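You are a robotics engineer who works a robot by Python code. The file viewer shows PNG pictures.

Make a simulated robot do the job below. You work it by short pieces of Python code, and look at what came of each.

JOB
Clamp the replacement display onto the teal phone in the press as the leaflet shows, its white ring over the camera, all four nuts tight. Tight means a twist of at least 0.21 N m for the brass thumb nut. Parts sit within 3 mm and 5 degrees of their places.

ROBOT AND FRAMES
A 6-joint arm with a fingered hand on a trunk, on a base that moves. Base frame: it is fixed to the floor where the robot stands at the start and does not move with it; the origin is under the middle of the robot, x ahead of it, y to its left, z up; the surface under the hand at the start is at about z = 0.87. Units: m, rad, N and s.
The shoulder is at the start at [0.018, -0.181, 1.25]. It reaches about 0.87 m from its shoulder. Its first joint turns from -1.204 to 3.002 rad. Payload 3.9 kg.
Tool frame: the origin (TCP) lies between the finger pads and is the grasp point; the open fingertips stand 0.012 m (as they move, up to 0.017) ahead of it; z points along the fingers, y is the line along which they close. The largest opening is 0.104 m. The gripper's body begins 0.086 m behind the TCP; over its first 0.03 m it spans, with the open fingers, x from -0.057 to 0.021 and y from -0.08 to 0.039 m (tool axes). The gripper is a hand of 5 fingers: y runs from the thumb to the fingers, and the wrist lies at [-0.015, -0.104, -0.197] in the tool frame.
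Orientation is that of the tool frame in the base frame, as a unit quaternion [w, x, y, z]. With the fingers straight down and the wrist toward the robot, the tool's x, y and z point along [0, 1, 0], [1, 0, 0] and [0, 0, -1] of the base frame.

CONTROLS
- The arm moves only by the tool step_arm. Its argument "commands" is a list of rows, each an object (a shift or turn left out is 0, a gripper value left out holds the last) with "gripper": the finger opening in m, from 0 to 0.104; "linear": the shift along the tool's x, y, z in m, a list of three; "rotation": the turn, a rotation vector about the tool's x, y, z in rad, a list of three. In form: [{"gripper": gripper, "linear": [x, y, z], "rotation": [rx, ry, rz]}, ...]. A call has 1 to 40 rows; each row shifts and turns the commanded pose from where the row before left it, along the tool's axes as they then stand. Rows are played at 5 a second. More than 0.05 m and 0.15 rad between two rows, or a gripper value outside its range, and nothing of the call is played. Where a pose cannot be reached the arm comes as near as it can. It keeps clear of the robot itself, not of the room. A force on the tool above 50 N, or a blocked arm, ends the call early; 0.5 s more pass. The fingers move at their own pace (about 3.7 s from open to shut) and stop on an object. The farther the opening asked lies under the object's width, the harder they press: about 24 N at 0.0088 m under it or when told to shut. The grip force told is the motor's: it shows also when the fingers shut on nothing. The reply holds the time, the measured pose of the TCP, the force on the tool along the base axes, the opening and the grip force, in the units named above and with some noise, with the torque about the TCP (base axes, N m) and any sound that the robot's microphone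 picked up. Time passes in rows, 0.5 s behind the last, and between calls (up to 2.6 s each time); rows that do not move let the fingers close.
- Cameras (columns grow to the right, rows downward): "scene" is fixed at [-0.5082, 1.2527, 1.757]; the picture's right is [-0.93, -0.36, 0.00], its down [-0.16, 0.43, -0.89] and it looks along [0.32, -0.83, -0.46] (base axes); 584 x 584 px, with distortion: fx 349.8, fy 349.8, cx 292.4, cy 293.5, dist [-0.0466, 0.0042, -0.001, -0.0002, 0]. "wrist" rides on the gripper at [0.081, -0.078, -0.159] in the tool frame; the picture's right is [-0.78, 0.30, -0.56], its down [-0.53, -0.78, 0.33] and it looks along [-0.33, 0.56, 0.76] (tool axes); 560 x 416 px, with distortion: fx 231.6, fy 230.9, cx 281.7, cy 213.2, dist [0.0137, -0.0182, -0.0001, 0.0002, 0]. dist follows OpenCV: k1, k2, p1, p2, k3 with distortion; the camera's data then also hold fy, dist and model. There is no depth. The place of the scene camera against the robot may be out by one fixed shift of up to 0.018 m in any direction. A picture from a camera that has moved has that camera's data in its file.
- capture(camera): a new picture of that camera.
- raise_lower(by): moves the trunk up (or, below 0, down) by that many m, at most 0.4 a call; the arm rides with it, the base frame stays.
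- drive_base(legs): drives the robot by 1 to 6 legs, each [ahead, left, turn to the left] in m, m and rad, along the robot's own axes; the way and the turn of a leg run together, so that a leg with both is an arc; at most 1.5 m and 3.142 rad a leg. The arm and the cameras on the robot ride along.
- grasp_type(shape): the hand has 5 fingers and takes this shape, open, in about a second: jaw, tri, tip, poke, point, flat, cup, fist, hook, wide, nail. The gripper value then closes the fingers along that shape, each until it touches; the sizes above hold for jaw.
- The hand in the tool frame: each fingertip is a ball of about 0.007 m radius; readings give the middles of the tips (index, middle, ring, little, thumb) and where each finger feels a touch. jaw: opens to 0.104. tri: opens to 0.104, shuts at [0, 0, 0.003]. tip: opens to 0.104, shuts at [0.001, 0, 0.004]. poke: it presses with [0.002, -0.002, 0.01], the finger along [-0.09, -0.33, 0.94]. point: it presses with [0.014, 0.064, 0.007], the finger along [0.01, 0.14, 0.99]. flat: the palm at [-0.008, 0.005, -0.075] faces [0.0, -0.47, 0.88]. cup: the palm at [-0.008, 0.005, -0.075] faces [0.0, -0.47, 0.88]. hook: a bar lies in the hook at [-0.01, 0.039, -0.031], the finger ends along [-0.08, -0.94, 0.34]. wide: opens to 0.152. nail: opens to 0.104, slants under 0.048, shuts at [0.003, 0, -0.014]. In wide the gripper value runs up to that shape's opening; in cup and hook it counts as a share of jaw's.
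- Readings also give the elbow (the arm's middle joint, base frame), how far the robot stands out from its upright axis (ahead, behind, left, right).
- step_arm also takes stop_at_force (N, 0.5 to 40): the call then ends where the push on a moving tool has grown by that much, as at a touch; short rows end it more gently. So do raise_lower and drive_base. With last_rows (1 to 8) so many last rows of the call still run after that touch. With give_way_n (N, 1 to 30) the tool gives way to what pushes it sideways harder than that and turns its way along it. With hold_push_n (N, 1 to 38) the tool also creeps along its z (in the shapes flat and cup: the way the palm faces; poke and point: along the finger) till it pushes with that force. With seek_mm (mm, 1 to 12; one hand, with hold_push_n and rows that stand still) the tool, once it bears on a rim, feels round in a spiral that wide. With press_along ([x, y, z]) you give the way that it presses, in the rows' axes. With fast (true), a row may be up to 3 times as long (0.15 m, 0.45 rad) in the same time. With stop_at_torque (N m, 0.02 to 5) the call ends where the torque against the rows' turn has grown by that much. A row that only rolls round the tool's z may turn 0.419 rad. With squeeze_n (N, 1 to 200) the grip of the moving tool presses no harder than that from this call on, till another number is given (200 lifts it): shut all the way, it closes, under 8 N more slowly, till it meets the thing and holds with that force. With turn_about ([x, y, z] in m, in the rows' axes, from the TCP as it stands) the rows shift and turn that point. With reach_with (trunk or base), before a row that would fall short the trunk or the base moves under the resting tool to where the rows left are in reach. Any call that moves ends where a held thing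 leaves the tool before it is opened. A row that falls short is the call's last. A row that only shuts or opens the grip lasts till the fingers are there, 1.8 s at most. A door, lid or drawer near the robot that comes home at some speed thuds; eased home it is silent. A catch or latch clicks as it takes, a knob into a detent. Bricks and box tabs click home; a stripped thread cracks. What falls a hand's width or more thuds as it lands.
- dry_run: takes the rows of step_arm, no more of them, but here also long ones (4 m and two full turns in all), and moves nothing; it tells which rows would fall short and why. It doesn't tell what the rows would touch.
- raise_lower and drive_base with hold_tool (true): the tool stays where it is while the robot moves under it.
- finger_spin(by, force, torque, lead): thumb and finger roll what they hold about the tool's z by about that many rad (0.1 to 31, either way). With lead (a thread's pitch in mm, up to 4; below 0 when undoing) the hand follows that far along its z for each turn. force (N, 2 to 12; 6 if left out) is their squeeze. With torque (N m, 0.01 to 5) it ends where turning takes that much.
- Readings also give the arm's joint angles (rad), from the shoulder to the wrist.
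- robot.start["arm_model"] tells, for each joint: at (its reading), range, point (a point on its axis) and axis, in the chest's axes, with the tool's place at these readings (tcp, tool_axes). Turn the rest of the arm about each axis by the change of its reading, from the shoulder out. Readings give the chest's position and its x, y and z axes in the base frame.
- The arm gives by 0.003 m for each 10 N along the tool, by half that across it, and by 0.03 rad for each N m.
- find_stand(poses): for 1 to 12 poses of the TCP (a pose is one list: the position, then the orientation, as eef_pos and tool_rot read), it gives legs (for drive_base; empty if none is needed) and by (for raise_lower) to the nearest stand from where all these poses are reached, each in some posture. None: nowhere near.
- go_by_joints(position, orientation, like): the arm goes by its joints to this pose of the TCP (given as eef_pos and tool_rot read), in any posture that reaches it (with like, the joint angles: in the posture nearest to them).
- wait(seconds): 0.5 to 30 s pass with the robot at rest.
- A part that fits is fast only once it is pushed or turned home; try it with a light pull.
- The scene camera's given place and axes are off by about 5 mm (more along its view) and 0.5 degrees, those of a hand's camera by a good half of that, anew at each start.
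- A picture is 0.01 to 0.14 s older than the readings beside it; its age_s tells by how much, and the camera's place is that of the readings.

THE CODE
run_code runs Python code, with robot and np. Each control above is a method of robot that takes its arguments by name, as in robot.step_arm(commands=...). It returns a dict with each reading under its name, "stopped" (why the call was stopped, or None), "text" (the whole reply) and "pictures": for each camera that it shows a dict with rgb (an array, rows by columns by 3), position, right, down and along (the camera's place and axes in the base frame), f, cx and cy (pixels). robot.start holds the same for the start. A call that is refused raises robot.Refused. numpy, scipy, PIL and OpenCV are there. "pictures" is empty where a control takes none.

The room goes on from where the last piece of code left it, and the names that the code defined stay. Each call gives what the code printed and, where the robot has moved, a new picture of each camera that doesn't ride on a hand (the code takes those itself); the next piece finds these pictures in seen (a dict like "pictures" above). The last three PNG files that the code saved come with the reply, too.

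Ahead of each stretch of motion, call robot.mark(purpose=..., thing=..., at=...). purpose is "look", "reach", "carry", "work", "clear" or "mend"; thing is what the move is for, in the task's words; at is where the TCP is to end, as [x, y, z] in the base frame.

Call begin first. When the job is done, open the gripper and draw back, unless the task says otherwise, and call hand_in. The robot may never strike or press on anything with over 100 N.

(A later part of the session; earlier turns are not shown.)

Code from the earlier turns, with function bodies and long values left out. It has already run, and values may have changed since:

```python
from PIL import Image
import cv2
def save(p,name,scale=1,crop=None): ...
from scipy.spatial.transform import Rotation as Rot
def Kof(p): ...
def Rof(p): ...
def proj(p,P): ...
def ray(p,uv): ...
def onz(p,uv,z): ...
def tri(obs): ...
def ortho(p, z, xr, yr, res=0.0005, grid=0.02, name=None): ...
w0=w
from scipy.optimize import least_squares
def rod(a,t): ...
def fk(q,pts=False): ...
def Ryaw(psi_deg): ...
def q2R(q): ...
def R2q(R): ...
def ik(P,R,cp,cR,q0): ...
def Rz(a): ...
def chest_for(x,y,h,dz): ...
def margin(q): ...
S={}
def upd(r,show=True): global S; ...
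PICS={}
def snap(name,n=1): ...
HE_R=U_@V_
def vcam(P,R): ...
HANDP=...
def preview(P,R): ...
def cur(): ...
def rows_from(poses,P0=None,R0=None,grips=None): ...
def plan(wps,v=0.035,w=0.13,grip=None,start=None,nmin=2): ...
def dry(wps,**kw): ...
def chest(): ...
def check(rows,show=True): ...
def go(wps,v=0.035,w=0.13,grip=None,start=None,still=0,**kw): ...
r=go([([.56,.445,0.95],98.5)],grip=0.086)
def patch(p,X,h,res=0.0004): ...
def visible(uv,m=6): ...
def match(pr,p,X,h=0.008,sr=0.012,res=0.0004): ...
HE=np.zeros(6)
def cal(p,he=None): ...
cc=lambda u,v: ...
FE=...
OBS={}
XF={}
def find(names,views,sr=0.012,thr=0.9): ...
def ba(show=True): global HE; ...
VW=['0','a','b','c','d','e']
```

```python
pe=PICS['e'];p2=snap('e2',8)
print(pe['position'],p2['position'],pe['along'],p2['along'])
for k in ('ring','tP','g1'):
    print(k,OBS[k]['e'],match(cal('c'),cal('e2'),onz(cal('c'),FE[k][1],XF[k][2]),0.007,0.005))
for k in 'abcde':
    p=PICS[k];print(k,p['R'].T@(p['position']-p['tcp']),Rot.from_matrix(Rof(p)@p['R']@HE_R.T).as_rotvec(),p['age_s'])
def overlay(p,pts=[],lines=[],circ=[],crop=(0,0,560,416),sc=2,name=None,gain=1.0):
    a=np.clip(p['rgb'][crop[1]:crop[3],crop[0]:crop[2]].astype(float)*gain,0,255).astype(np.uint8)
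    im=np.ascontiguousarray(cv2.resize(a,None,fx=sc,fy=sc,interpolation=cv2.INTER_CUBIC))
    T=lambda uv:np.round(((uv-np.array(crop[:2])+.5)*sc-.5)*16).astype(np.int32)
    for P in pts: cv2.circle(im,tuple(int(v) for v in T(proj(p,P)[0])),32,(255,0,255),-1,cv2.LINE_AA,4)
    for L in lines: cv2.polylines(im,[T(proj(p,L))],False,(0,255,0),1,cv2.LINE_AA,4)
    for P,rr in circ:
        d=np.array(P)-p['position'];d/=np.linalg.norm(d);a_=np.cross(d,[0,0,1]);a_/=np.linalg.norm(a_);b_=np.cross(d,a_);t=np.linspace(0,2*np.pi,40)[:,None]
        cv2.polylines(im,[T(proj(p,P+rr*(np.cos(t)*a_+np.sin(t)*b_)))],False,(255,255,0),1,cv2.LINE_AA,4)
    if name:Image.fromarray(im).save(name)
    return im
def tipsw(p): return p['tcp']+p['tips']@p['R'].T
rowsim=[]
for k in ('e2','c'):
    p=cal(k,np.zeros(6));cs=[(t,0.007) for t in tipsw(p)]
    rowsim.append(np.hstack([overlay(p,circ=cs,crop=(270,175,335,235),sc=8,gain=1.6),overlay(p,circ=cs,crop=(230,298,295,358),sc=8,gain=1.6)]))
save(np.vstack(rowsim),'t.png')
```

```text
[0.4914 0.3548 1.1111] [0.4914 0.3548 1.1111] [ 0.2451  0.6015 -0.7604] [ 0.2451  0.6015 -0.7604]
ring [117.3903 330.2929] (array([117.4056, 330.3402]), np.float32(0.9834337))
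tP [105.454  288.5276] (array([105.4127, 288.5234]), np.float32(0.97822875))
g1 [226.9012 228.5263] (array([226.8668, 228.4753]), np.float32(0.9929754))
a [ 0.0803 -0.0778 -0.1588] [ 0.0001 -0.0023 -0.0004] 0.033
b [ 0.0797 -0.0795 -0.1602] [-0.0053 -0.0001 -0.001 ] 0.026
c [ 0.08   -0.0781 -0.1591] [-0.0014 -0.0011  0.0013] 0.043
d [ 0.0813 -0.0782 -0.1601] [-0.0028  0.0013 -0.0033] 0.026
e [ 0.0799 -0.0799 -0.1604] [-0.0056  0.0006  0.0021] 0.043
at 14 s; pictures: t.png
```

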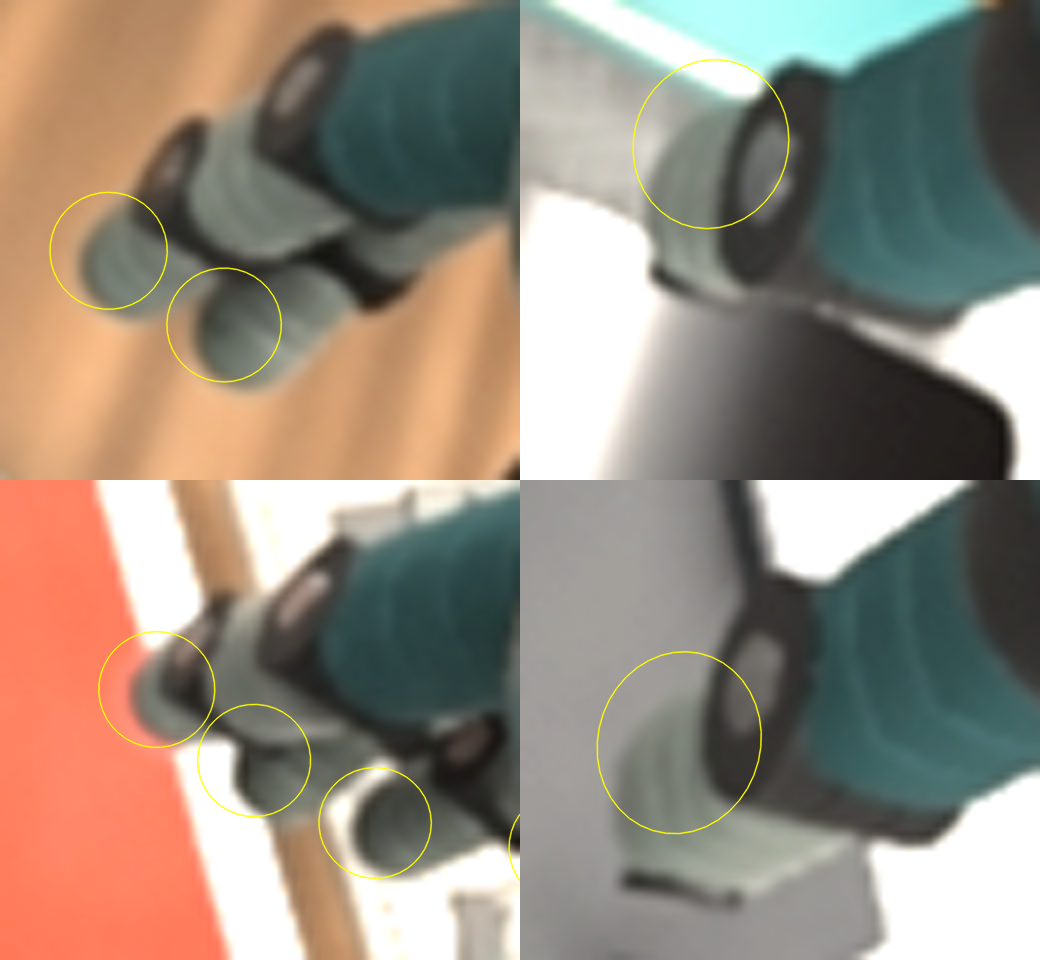

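```python
def tipuv(px,py,crop,sc=8): return np.array([(px+.5)/sc-.5+crop[0],(py+.5)/sc-.5+crop[1]])
TIPOBS=[(PICS['e2']['tips'][0],tipuv(135,262,(270,175))),(PICS['e2']['tips'][1],tipuv(251,334,(270,175))),
        (PICS['c']['tips'][0],tipuv(185,692-480,(270,175))),(PICS['c']['tips'][2],tipuv(407,826-480,(270,175)))]
HE_t=np.array([0.0805,-0.0783,-0.159])
TC=vcam([0,0,0],np.eye(3))
MODE='pic'
DV={}
def cal(p,he=None,dv=None):
    he=HE if he is None else he
    if isinstance(p,str):
        if dv is None:dv=DV.get(p)
        p=PICS[p]
    c=dict(p)
    if MODE=='tcp' and 'tips' in p:
        v=vcam(p['tcp'],p['R'])
        for k in('position','right','down','along'):c[k]=v[k]
    M=Rof(c);pos=c['position']+M.T@he[:3];M=Rot.from_rotvec(he[3:6]).as_matrix()@M
    if dv is not None:
        D=Rot.from_rotvec(dv[3:]).as_matrix();pos=p['tcp']+D@(pos-p['tcp'])+dv[:3];M=M@D.T
    c['position']=pos;c['right'],c['down'],c['along']=M
    return c
LEVEL={'mat':['mat1','mat2','mat3','tS','tR','tE','tN','tP','tE2','tS2'],'ph':['g1','g2','g3','g4'],'nut':['n1','n2','n3','n4']}
def ba(show=True,st=0.0003,sr=0.001,stip=0.5):
    global HE,DV
    ks=[k for k in OBS if len(OBS[k])>1];vs=sorted({v for k in ks for v in OBS[k]});nv=len(vs)
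    ix={v:[i for i,k in enumerate(ks) if v in OBS[k]] for v in vs};ob={v:np.array([OBS[ks[i]][v] for i in ix[v]]) for v in vs}
    lv=[[ks.index(k) for k in g if k in ks] for g in LEVEL.values()]
    tp=np.array([t for t,_ in TIPOBS]);tu=np.array([u for _,u in TIPOBS])
    def parts(x):
        dv=x[6:6+6*nv].reshape(-1,6);X=x[6+6*nv:].reshape(-1,3)
        return [np.concatenate([(proj(cal(v,x[:6],dv[j]),X[ix[v]])-ob[v]).ravel()/0.15 for j,v in enumerate(vs)]),np.r_[x[:3]/0.003,x[3:6]/0.005],
            (dv/np.array([st]*3+[sr]*3)).ravel(),np.concatenate([(X[g,2]-X[g,2].mean())/0.0002 for g in lv if g]),((proj(cal(TC,x[:6]),tp)-tu)/stip).ravel()]
    o=least_squares(lambda x:np.concatenate(parts(x)),np.r_[HE,np.zeros(6*nv),np.concatenate([XF[k] for k in ks])],loss='soft_l1',f_scale=2,x_scale=0.001)
    HE=o.x[:6];sd=np.sqrt(np.diag(np.linalg.inv(o.jac.T@o.jac)))
    DV={v:o.x[6+6*j:12+6*j] for j,v in enumerate(vs)}
    print(MODE,'HE',HE,'sd',sd[:6],'cost',round(o.cost,1),[round(float(np.sqrt(np.mean(q**2))),2) for q in parts(o.x)])
    for v in vs:print('  ',v,np.round(DV[v]*1000,1))
    for i,k in enumerate(ks):
        XF[k]=o.x[6+6*nv+3*i:9+6*nv+3*i]
        if show:print(k,XF[k],{v:np.round(proj(cal(v),XF[k])[0]-u,1).tolist() for v,u in OBS[k].items()})
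for MODE in ('tcp','pic'):
    ba(False,stip=50);print(XF['tP'])
    ba(False);print(XF['tP'])
XF['or'][2]=XF['cam'][2]=XF['g1'][2]
find(FE,VW,0.004);ba()
```

```text
tcp HE [ 0.0006 -0.0019  0.0015 -0.0028 -0.0015 -0.0004] sd [0.0018 0.0012 0.0024 0.0012 0.0015 0.0014] cost 66.9 [0.82, 0.43, 0.7, 0.21, 0.06]
   0 [ 0.   0.1 -0.   0.8 -0.1 -0.7]
   a [ 0.1  0.1  0.  -0.3 -1.3 -0.4]
   b [-0.2 -0.3  0.2 -0.6 -0.   0.7]
   c [ 0.3 -0.  -0.4 -0.9  0.1 -0. ]
   d [-0.5 -0.   0.1  0.4  1.2 -0.8]
   e [ 0.1  0.1  0.1  0.2 -0.2  1.5]
[0.4746 0.3704 0.8802]
tcp HE [-0.0025 -0.0005  0.0057 -0.0027 -0.0008  0.0003] sd [0.0003 0.0004 0.0007 0.0012 0.0011 0.001 ] cost 70.3 [0.82, 0.88, 0.7, 0.22, 0.7]
   0 [ 0.   0.1 -0.   0.7 -0.1 -0.7]
   a [ 0.1  0.1  0.  -0.3 -1.2 -0.5]
   b [-0.2 -0.3  0.2 -0.7  0.   0.7]
   c [ 0.3 -0.1 -0.4 -0.8 -0.   0. ]
   d [-0.5  0.   0.1  0.4  1.3 -0.8]
   e [ 0.2  0.2  0.1  0.3 -0.1  1.5]
[0.4743 0.3705 0.8748]
pic HE [ 0.0009 -0.0014  0.0016 -0.0008 -0.0008 -0.0023] sd [0.0018 0.0012 0.0024 0.0011 0.0015 0.0014] cost 71.9 [0.8, 0.38, 0.98, 0.18, 0.06]
   0 [ 0.1  0.1 -0.   1.  -0.5 -0.6]
   a [ 0.1  0.1  0.1  0.1 -0.7  1.2]
   b [ 0.  -0.5 -0.2 -1.8  0.2 -0.1]
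   c [-0.4  0.   0.1  0.4  1.6 -0.2]
   d [ 0.6 -0.5  0.2 -0.2 -0.9  1. ]
   e [-0.4  0.7 -0.2  0.5 -0.1 -1.4]
[0.4746 0.3699 0.8817]
pic HE [-0.0021 -0.0009  0.0052 -0.0008  0.001  -0.0006] sd [0.0003 0.0004 0.0007 0.0011 0.0011 0.001 ] cost 76.1 [0.79, 0.78, 1.07, 0.2, 0.7]
   0 [ 0.1  0.1 -0.   0.8 -0.5 -0.6]
   a [ 0.   0.1  0.1 -0.2 -0.4  1. ]
   b [-0.1 -0.5 -0.2 -2.1  0.3 -0.1]
   c [-0.4 -0.   0.1  0.6  1.3 -0.1]
   d [ 0.8 -0.4  0.2 -0.1 -0.8  1. ]
   e [-0.2  1.1 -0.2  0.6 -0.  -1.4]
[0.4738 0.3704 0.877 ]
pic HE [-0.0021 -0.0009  0.0053 -0.0009  0.0011 -0.0006] sd [0.0003 0.0004 0.0007 0.0011 0.0011 0.001 ] cost 74.6 [0.78, 0.79, 1.06, 0.19, 0.7]
   0 [ 0.1  0.1 -0.   0.7 -0.5 -0.6]
   a [ 0.   0.1  0.1 -0.2 -0.4  1. ]
   b [-0.1 -0.5 -0.2 -2.2  0.3 -0. ]
   c [-0.4 -0.   0.1  0.6  1.3 -0.1]
   d [ 0.8 -0.4  0.2 -0.  -0.8  0.9]
   e [-0.2  1.1 -0.2  0.6  0.  -1.4]
mat1 [0.4439 0.4841 0.8768] {'c': [-0.1, -0.1], 'a': [-0.1, 0.2], 'b': [0.0, 0.1], 'd': [0.0, 0.0], 'e': [0.2, 0.0]}
mat2 [0.7699 0.5351 0.8769] {'c': [0.1, -0.1], 'a': [-0.1, 0.0], 'b': [-0.0, 0.1]}
tS [0.4594 0.4594 0.8769] {'c': [-0.0, -0.0], 'a': [0.1, -0.0], 'b': [-0.1, -0.1], 'd': [-0.0, 0.0], 'e': [0.0, 0.1]}
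tR [0.4636 0.433  0.877 ] {'c': [-0.1, -0.0], 'a': [0.1, -0.2], 'b': [-0.1, -0.0], 'd': [-0.0, 0.0], 'e': [0.1, 0.1]}
tE [0.4672 0.4091 0.8769] {'c': [-0.0, 0.0], 'b': [-0.0, -0.1], 'd': [0.0, 0.0], 'e': [0.0, 0.1]}
tN [0.4696 0.3938 0.877 ] {'c': [-0.0, 0.0], 'a': [-0.1, -0.1], 'b': [-0.0, -0.0], 'd': [0.0, 0.1], 'e': [0.0, 0.0]}
tP [0.4738 0.3705 0.8769] {'c': [-0.0, 0.0], 'a': [0.1, 0.1], 'b': [0.0, -0.0], 'd': [-0.0, 0.0], 'e': [0.0, -0.1]}
tE2 [0.4774 0.3444 0.8769] {'c': [-0.0, -0.0], 'b': [0.0, 0.0], 'd': [0.0, 0.0], 'e': [-0.0, -0.1]}
tS2 [0.4807 0.3196 0.877 ] {'c': [-0.0, -0.0], 'a': [-0.1, -0.1], 'b': [0.1, 0.0], 'd': [0.0, 0.1], 'e': [-0.0, -0.0]}
g1 [0.5175 0.4653 0.8941] {'c': [-0.1, 0.0], 'b': [-0.0, 0.1], 'd': [0.0, 0.0], 'e': [0.1, -0.0]}
g2 [0.5819 0.4763 0.8941] {'c': [0.0, 0.1], 'b': [0.0, -0.0], 'd': [-0.0, -0.1], 'e': [-0.0, 0.0]}
g3 [0.588  0.4363 0.8941] {'c': [-0.0, 0.1], 'd': [0.0, -0.1]}
g4 [0.5239 0.4264 0.8941] {'c': [0.1, -0.1], 'a': [0.1, -0.0], 'b': [0.0, -0.0], 'd': [0.1, -0.1], 'e': [-0.2, 0.0]}
or [0.6146 0.4611 0.893 ] {'c': [-0.0, 0.0], 'd': [0.0, -0.0]}
cam [0.632  0.464  0.8931] {'c': [0.0, 0.0], 'b': [-0.1, 0.0], 'd': [0.1, -0.0]}
blue [0.5056 0.3684 0.8892] {'c': [0.0, -0.0], 'a': [-0.2, 0.1], 'b': [-0.0, -0.1], 'd': [0.1, 0.0], 'e': [-0.0, 0.1]}
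ring [0.5002 0.3526 0.8892] {'c': [-0.0, 0.0], 'b': [0.1, -0.0], 'd': [0.1, 0.0], 'e': [-0.1, -0.1]}
pc1 [0.4901 0.277  0.8799] {'c': [0.3, -0.2], 'a': [-0.3, 0.3], 'b': [-0.0, -0.1], 'd': [-0.1, 0.1]}
pc2 [0.6796 0.3052 0.8831] {'c': [-0.0, 0.1], 'b': [0.6, 0.3], 'd': [-0.1, -0.3]}
pc3 [0.6986 0.1704 0.8848] {'c': [-0.1, 0.3], '0': [-0.1, -0.3], 'a': [0.2, -0.1], 'b': [-0.1, -0.1]}
n1 [0.7182 0.2784 0.893 ] {'c': [-0.1, 0.0], '0': [0.1, 0.3], 'd': [0.1, -0.1]}
n2 [0.7762 0.1699 0.8929] {'c': [0.1, -0.1], '0': [-0.0, 0.2], 'a': [0.0, -0.0], 'b': [0.1, 0.1]}
n3 [0.7736 0.0812 0.893 ] {'0': [-0.0, 0.1], 'a': [0.1, -0.1]}
n4 [0.7534 0.0257 0.893 ] {'0': [-0.0, 0.0], 'a': [0.1, -0.0]}
mat3 [ 0.8482 -0.0195  0.8769] {'0': [0.0, -0.0], 'a': [-0.1, -0.0]}
pad1 [0.7397 0.4865 0.8911] {'c': [-0.1, -0.0], 'a': [0.0, -0.0], 'b': [-0.2, 0.1], 'd': [0.4, 0.5], 'e': [-0.0, -0.2]}
pad2 [0.7642 0.329  0.8886] {'c': [0.0, 0.1], '0': [-0.0, -0.6], 'b': [0.1, 0.2], 'd': [-0.2, -0.1]}
gd1 [0.5234 0.2552 0.8995] {'c': [0.1, -0.0], 'a': [0.0, -0.0], 'b': [0.0, -0.0], 'd': [-0.1, -0.0]}
gd2 [0.6509 0.2743 0.902 ] {'c': [0.1, -0.0], '0': [-0.0, 0.1]}
gd3 [0.5359 0.1729 0.9008] {'c': [-0.1, 0.0], '0': [0.0, -0.1]}
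at 14 s; pictures: none, as the robot has not moved
```

```python
def cal(p,he=None,dv=None):
    he=HE if he is None else he
    if isinstance(p,str):
        if dv is None:dv=DV.get(p)
        p=PICS[p]
    c=dict(p)
    if 'tips' in p:
        if 'avg' not in p:
            v=vcam(p['tcp'],p['R']);U_,_,V_=np.linalg.svd(Rof(v)+Rof(p));p['avg']=((v['position']+p['position'])/2,U_@V_)
        pos,M=p['avg']
    else: pos,M=p['position'],Rof(p)
    pos=pos+M.T@he[:3];M=Rot.from_rotvec(he[3:6]).as_matrix()@M
    if dv is not None:
        D=Rot.from_rotvec(dv[3:]).as_matrix();pos=p['tcp']+D@(pos-p['tcp'])+dv[:3];M=M@D.T
    c['position']=pos;c['right'],c['down'],c['along']=M
    return c
MODE='avg';w0['tips']=np.array(robot.start['fingertips']);TC.pop('tips',None)
def vcam(P,R):
    c={k:w0[k] for k in('f','fy','cx','cy','dist')};M=HE_R@R.T;c['position']=np.array(P)+R@HE_t;c['right'],c['down'],c['along']=M;return c
ba(False);print({k:XF[k] for k in('tP','g1','cam','ring','n1','gd1','gd2')})
d_=XF['mat2']-XF['mat1'];print(np.degrees(np.arctan2(d_[1],d_[0])));d_=XF['mat2']-XF['mat3'];print(np.degrees(np.arctan2(d_[1],d_[0])))
TH=np.radians(8.5);EU=np.array([np.cos(TH),np.sin(TH),0]);EV=np.array([-np.sin(TH),np.cos(TH),0]);EZ=np.array([0,0,1.])
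def W(u,v,z): return np.multiply.outer(u,EU)+np.multiply.outer(v,EV)+np.multiply.outer(z+0*np.asarray(u),EZ)
def UV(P): return np.array([np.dot(P,EU),np.dot(P,EV),P[2]])
def top(p,z,ur,vr,res=0.0002,grid=0.01,gain=1,name=None):
    us=np.arange(ur[1],ur[0]+1e-9,-res);vs=np.arange(vr[1],vr[0]+1e-9,-res);A,B=np.meshgrid(us,vs,indexing='ij')
    uv=proj(p,W(A.ravel(),B.ravel(),z)).reshape(*A.shape,2).astype(np.float32)
    im=np.ascontiguousarray(np.clip(cv2.remap(p['rgb'].astype(np.float32),uv[...,0],uv[...,1],cv2.INTER_CUBIC)*gain,0,255).astype(np.uint8))
    if grid:
        for u in np.arange(np.ceil(ur[0]/grid)*grid,ur[1],grid):
            r=int(round((ur[1]-u)/res));cv2.putText(im,'%d'%round(u*1000),(2,r+4),0,0.35,(255,0,255),1)
            for v in np.arange(np.ceil(vr[0]/grid)*grid,vr[1],grid):cv2.circle(im,(int(round((vr[1]-v)/res)),r),1,(255,0,255),-1)
        for v in np.arange(np.ceil(vr[0]/grid)*grid,vr[1],grid):cv2.putText(im,'%d'%round(v*1000),(int(round((vr[1]-v)/res))-10,12),0,0.35,(255,0,255),1)
    if name:Image.fromarray(im).save(name)
    return im
ZM=XF['tP'][2]
save(np.hstack([top(cal(k),ZM+0.016,(.53,.71),(.30,.41),0.00025) for k in 'bde']),'o1.png')
save(np.hstack([top(cal(k),ZM+0.012,(.53,.71),(.21,.32),0.00025) for k in 'bce']),'o2.png')
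save(np.hstack([top(cal(k),ZM+0.024,(.51,.73),(.05,.21),0.00025,gain=1.3) for k in 'cb']),'o3.png')
```

```text
avg HE [-0.0022 -0.0006  0.0056 -0.002   0.0004  0.0005] sd [0.0003 0.0004 0.0007 0.0011 0.0011 0.0009] cost 64.0 [0.79, 0.84, 0.54, 0.21, 0.71]
   0 [ 0.1  0.1 -0.1  0.6 -0.2 -0.6]
   a [ 0.1  0.1  0.  -0.2 -0.7  0.2]
   b [-0.2 -0.4  0.  -1.3  0.2  0.3]
   c [-0.  -0.  -0.1 -0.   0.5 -0. ]
   d [ 0.1 -0.2  0.1  0.2  0.2  0. ]
   e [-0.1  0.5 -0.1  0.5  0.   0. ]
{'tP': array([0.4741, 0.3704, 0.8758]), 'g1': array([0.5177, 0.4653, 0.8931]), 'cam': array([0.6323, 0.464 , 0.8923]), 'ring': array([0.5006, 0.3526, 0.8881]), 'n1': array([0.7188, 0.2784, 0.8923]), 'gd1': array([0.5238, 0.2551, 0.8986]), 'gd2': array([0.6514, 0.2742, 0.9011])}
8.955449868089547
98.11350796676612
at 14 s; pictures: o1.png, o2.png, o3.png
```

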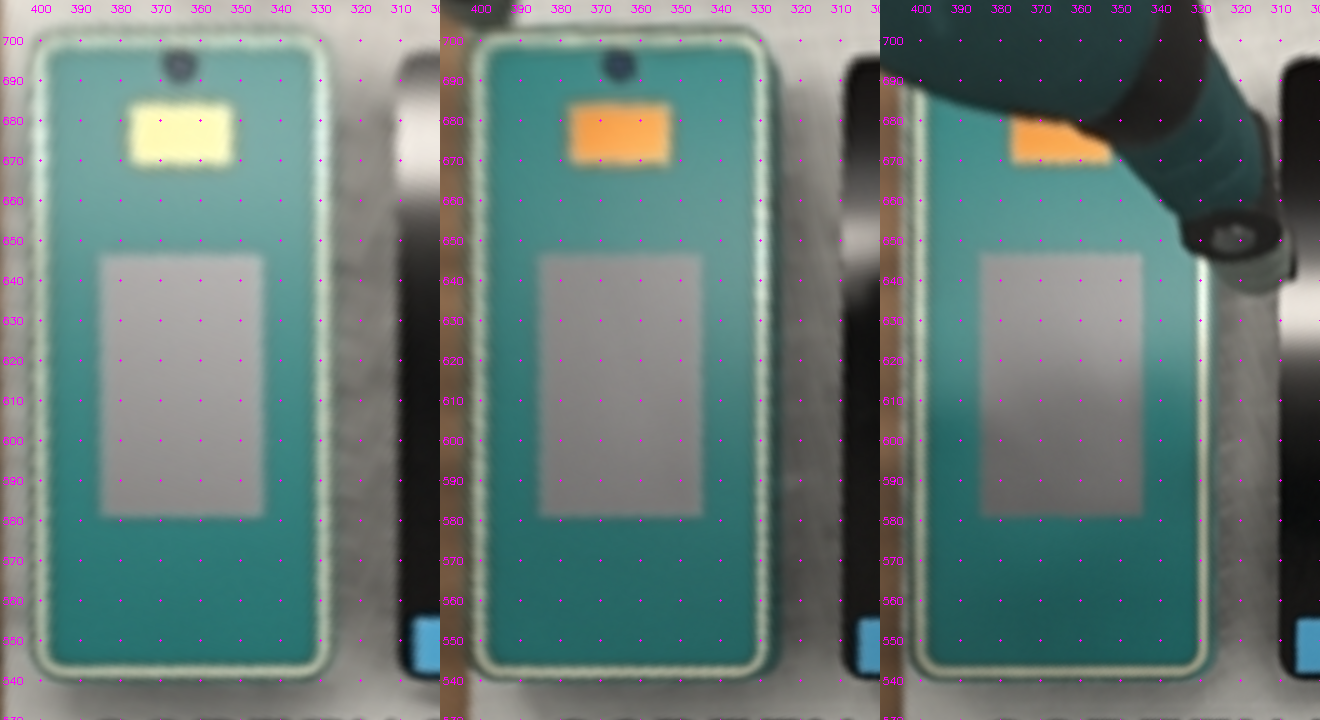

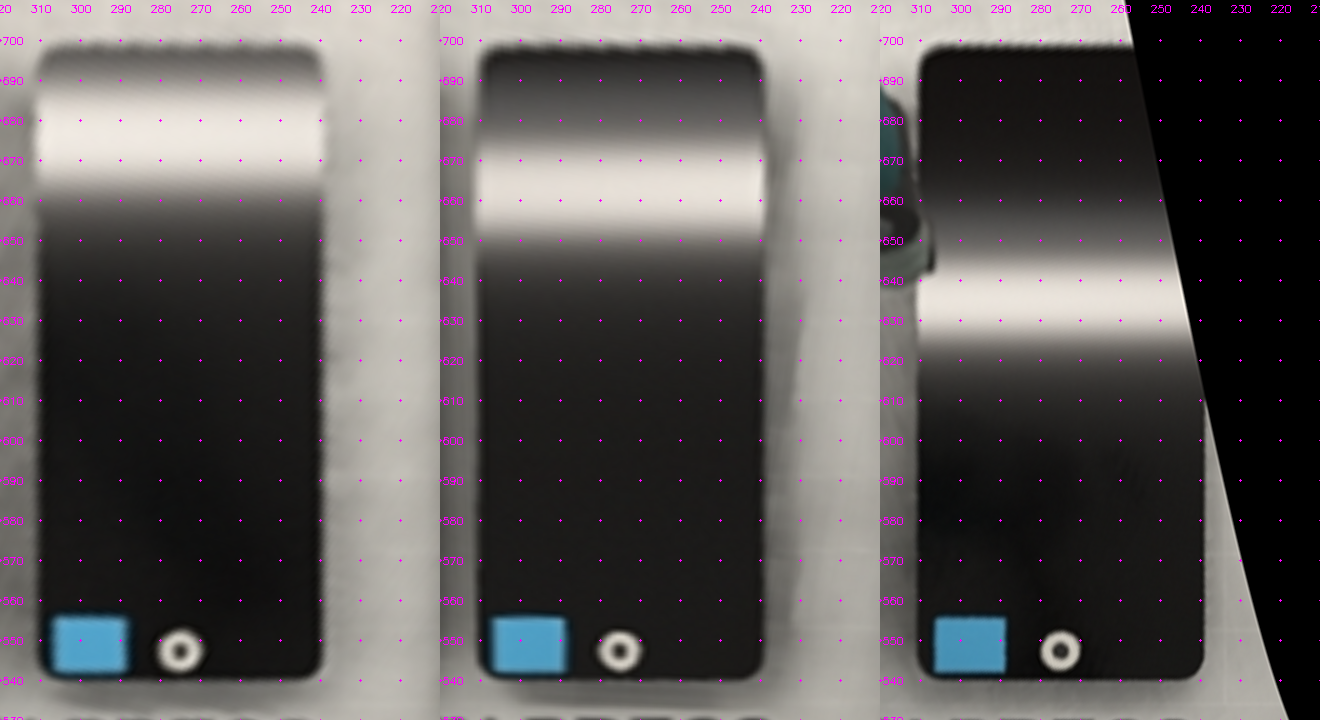

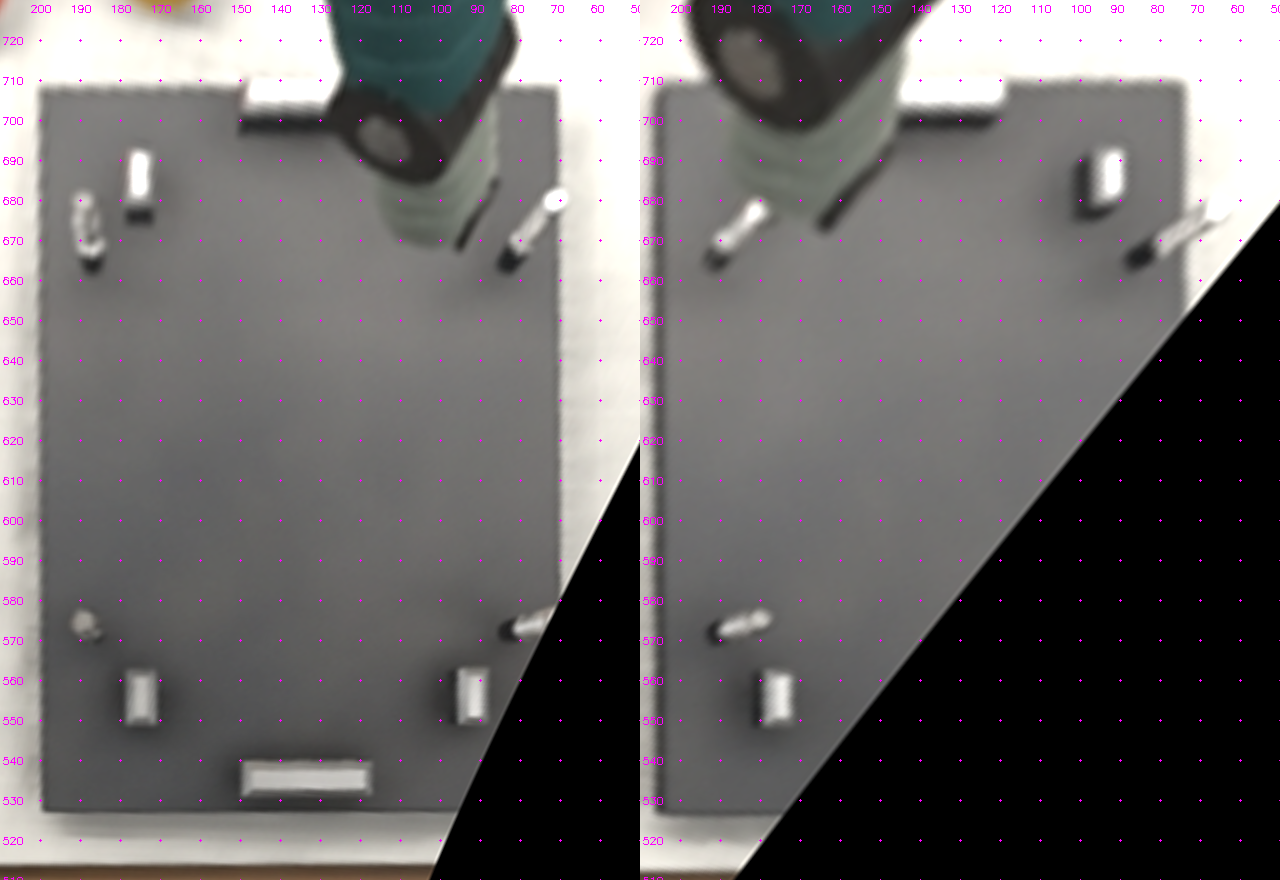

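```python
PSI=98.5
def show(): 
    P,R=cur();print('uv',np.round(UV(P)*1000,1),'h %.1f'%((P[2]-ZM)*1000),'tips',[np.round(UV(P+R@np.array(S['fingertips'][i]))*1000-[0,0,ZM*1000],1).tolist() for i in(0,1,4)],{k:v for k,v in S.items() if 'touch' in k or 'sound' in k or 'mean' in k})
robot.mark(purpose='reach',thing='teal phone',at=W(.6215,.3655,ZM+.0173).tolist())
go([(W(.6215,.3655,ZM+.032),PSI)],v=0.02,grip=0.081,still=1);show()
snap('f',6);p=cal('f')
def rect(c,L,Wd,z,a=0):
    e=np.array([[1,1],[1,-1],[-1,-1],[-1,1],[1,1]])*[L/2,Wd/2];e=np.concatenate([np.linspace(e[i],e[i+1],12) for i in range(4)])
    a=np.radians(a);e=e@np.array([[np.cos(a),np.sin(a)],[-np.sin(a),np.cos(a)]])
    return W(e[:,0]+c[0],e[:,1]+c[1],z)
tw=tipsw(p)
overlay(p,lines=[rect((.6217,.3648),.1635,.0755,ZM+.0163),rect((.6195,.2748),.159,.0715,ZM+.012)],circ=[(tw[0],.007),(tw[1],.007),(tw[4],.008)],crop=(90,140,370,380),sc=4,name='w1.png',gain=1.3)
```

```text
t 15.2 pos [0.5601 0.453  0.9081] yaw 98.6 z [-0.0041  0.0017 -1.    ] F [-0.2, -0.9, -0.9] T [0.0, -0.02, -0.03] w 0.0812 gf 0.0 stop None
uv [620.9 365.2 908.1] h 32.3 tips [[612.1, 411.8, 28.4], [628.2, 413.2, 28.3], [620.7, 315.9, 29.1]] {}
at 15 s; pictures: scene, w1.png
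```

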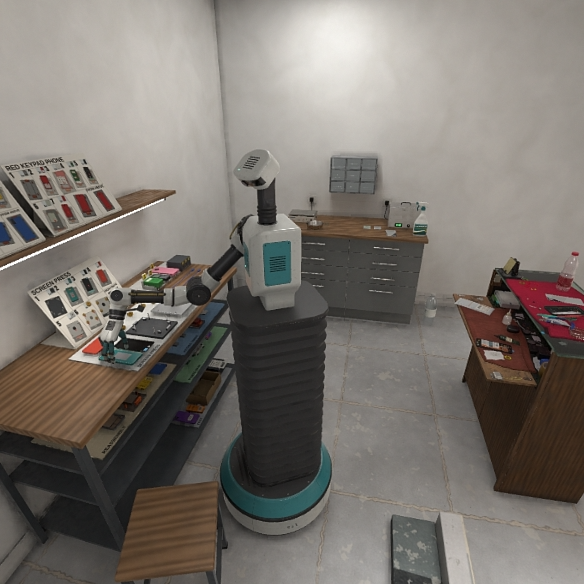

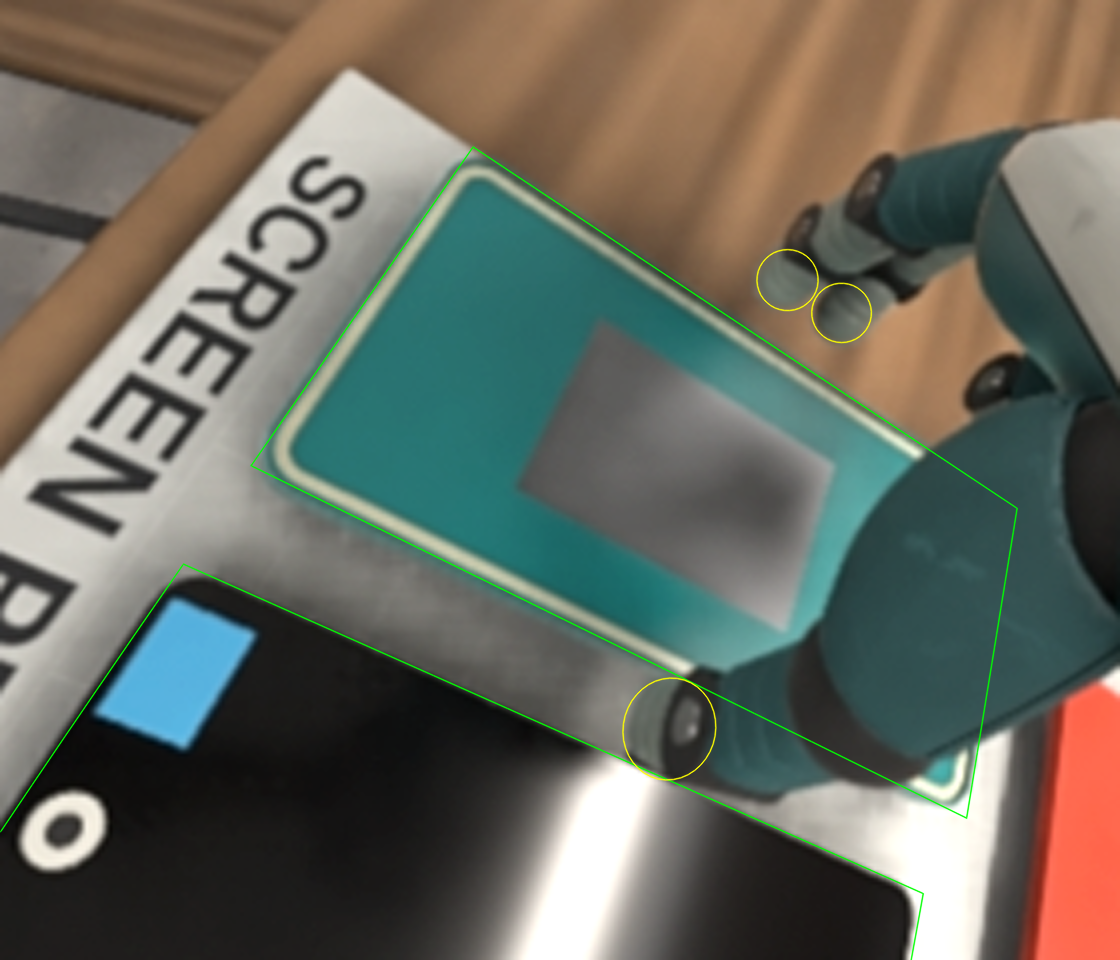

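```python
go([(W(.6217,.3680,ZM+.026),PSI),(W(.6217,.3682,ZM+.0170),PSI)],v=0.005,stop_at_force=3,still=2);show();print(S['text'])
snap('g',6);p=cal('g');tw=tipsw(p)
overlay(p,lines=[rect((.6217,.3648),.1635,.0755,ZM+.0163),rect((.6195,.2748),.159,.0715,ZM+.012)],circ=[(tw[0],.007),(tw[1],.007),(tw[4],.008)],crop=(90,140,370,380),sc=4,name='w1.png',gain=1.3)
```

```text
t 16.9 pos [0.5621 0.4567 0.8935] yaw 98.6 z [-0.0041  0.0017 -1.    ] F [-0.2, -0.4, -0.1] T [0.0, 0.04, -0.03] w 0.0837 gf 0.1 stop None
uv [623.4 368.6 893.5] h 17.7 tips [[614.6, 415.2, 13.8], [630.7, 416.5, 13.7], [622.9, 320.9, 14.0]] {'mean force': [0.23, -0.58, -0.22], 'touch': [None, None, None, None, [0.0002, -0.0407, 0.0005]]}
time_s: 16.9
eef_pos: [0.5621, 0.4567, 0.8935]
tool_rot: [-0.002, -0.075, 0.997, 0.001]
wrist_force: [-0.2, -0.4, -0.1]
mean force: [0.23, -0.58, -0.22]
ft_torque: [0.0, 0.04, -0.03]
gripper_width: 0.0837
gripper_force: 0.1
shape: tri
fingertips: [[0.0087, 0.0466, 0.004], [-0.0074, 0.0479, 0.0041], [-0.0254, -0.0065, -0.0553], [-0.0368, -0.0076, -0.0614], [0.0006, -0.0477, 0.0036]]
touch: [-, -, -, -, [0.0002, -0.0407, 0.0005]]
joint angles: [0.721, 0.017, 0.0, 0.958, 0.583, -1.367, -1.094]
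elbow: [0.3155, 0.211, 1.121]
joints allow a turn about the tool's z of: [1.222, -0.349]
trunk travel left (down, up): [-0.454, 0.003]
robot x, y, heading: [0.0006, 0.2096, 0.663]
stands out: [0.664, 0.304, 0.286, 0.295]
chest position: [-0.0225, 0.1831, 1.3511]
chest axes: [[0.7873, 0.6166, -0.0017], [-0.6166, 0.7873, 0.002], [0.0026, -0.0005, 1.0]]
at 17 s; pictures: scene, w1.png
```

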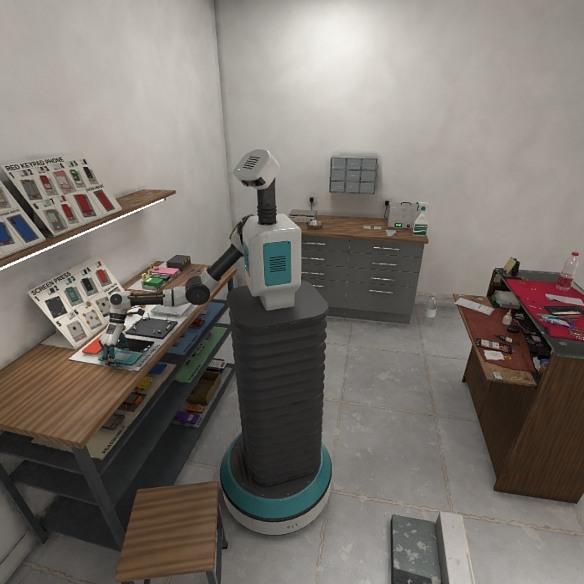

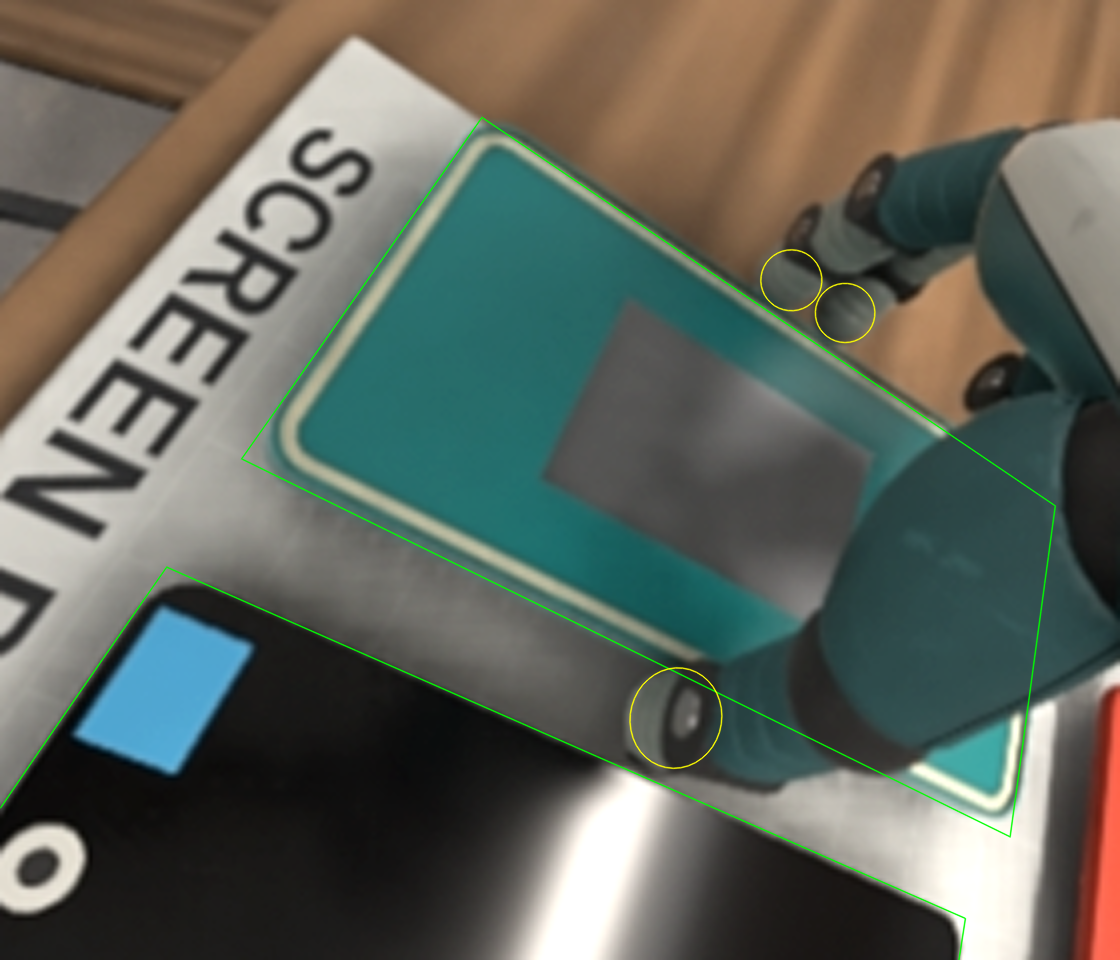

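```python
upd(robot.step_arm(commands=[{'gripper':0.064},{},{}],squeeze_n=12));show();print(S['fingertips'])
snap('h',6);p=cal('h');tw=tipsw(p)
overlay(p,lines=[rect((.6217,.3675),.1635,.0755,ZM+.0163),rect((.6195,.2748),.159,.0715,ZM+.012)],circ=[(tw[0],.007),(tw[1],.007),(tw[4],.008)],crop=(90,140,370,380),sc=4,name='w1.png',gain=1.3)
```

```text
t 18.9 pos [0.5621 0.4568 0.8931] yaw 98.6 z [-0.0041  0.0017 -1.    ] F [0.1, 0.0, 0.7] T [0.0, -0.01, 0.0] w 0.0747 gf 11.7 stop None
uv [623.4 368.7 893.1] h 17.3 tips [[615.6, 407.7, 13.0], [631.9, 405.5, 13.7], [622.8, 321.9, 12.8]] {'mean force': [0.02, -0.07, 0.0], 'touch': [[0.0093, 0.0338, 0.0044], [-0.0077, 0.0338, 0.004], None, None, [-0.0001, -0.041, 0.0017]]}
[[0.0078, 0.039, 0.0044], [-0.0085, 0.0368, 0.0036], [-0.0238, -0.0068, -0.0639], [-0.0358, -0.0078, -0.0686], [0.0007, -0.0468, 0.0044]]
at 19 s; pictures: scene, w1.png
```

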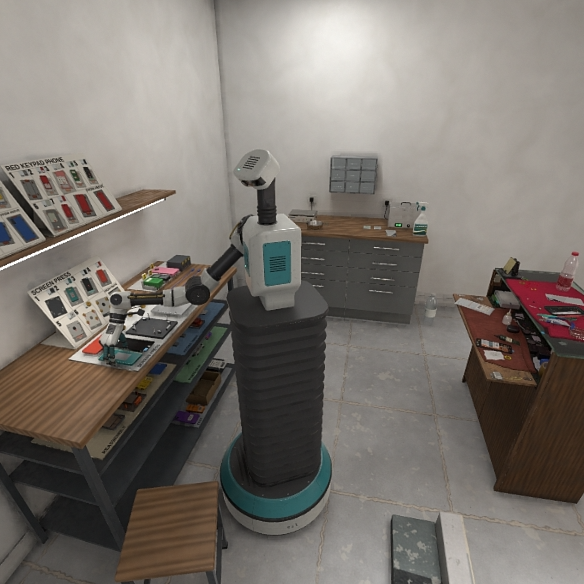

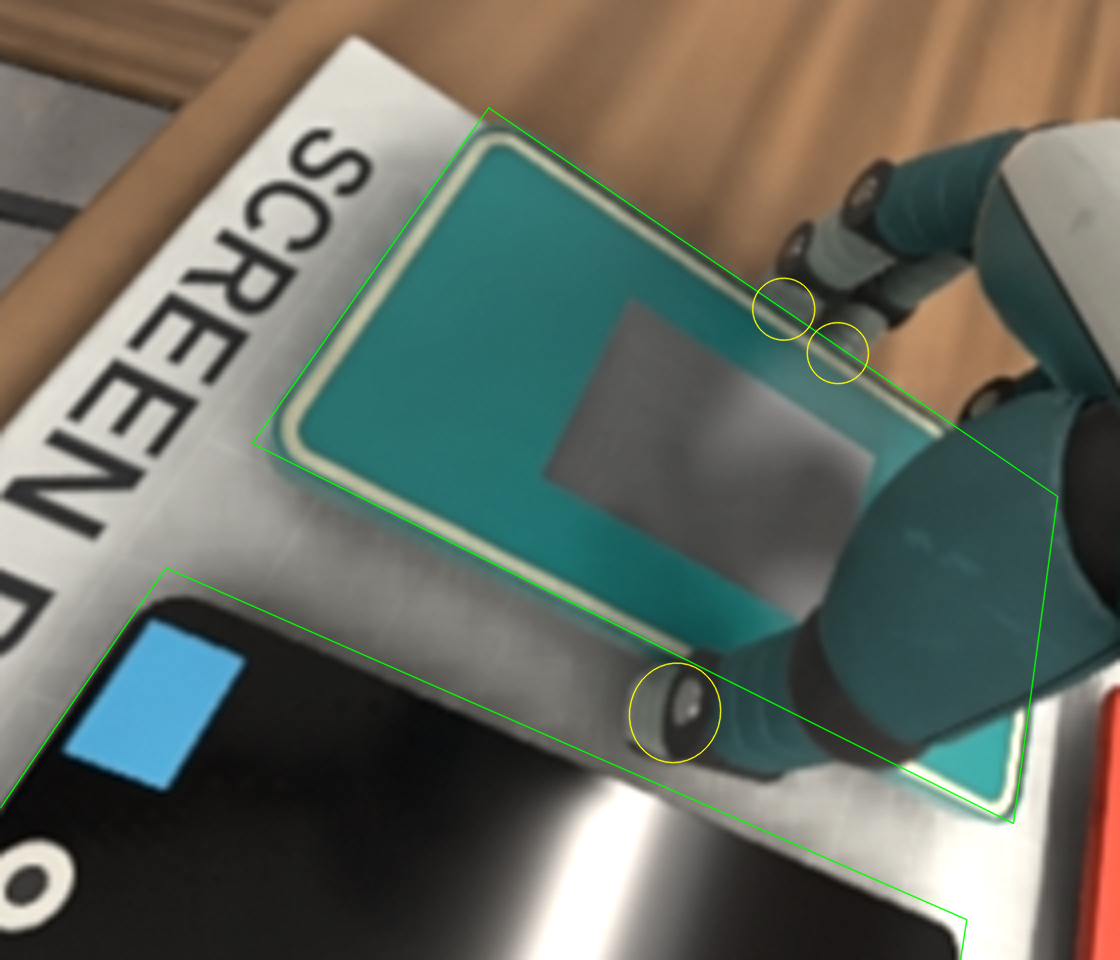

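```python
PC=np.array([.6209,.1333])
robot.mark(purpose='carry',thing='teal phone',at=W(PC[0]+.0012,PC[1]+.0036,ZM+.02).tolist())
P,R=cur();u=UV(P)
go([(W(u[0],u[1],ZM+.045),PSI),(W(u[0],u[1]-.06,ZM+.082),PSI),(W(PC[0]+.0012,PC[1]+.04,ZM+.082),PSI),(W(PC[0]+.0012,PC[1]+.0036,ZM+.072),PSI)],v=0.022,still=2);show()
snap('i',6);p=cal('i');tw=tipsw(p)
P,R=cur();u=UV(P)
overlay(p,lines=[rect((u[0]-.0012,u[1]-.0036),.1635,.0755,u[2]-.001)],crop=(60,140,370,416),sc=3.6,name='w1.png',gain=1.3)
```

```text
t 22.3 pos [0.5923 0.2268 0.9487] yaw 98.7 z [ 0.0061 -0.0015 -1.    ] F [0.3, 0.0, -1.6] T [-0.02, 0.0, 0.03] w 0.0747 gf 12.1 stop None
uv [619.3 136.8 948.7] h 72.9 tips [[609.5, 175.7, 68.2], [627.7, 173.6, 69.2], [618.8, 89.9, 68.6]] {'mean force': [0.13, 0.36, -1.25], 'touch': [[0.0099, 0.0328, 0.0048], [-0.0079, 0.0341, 0.0042], None, None, [0.0001, -0.0407, 0.001]]}
at 22 s; pictures: scene, w1.png
```

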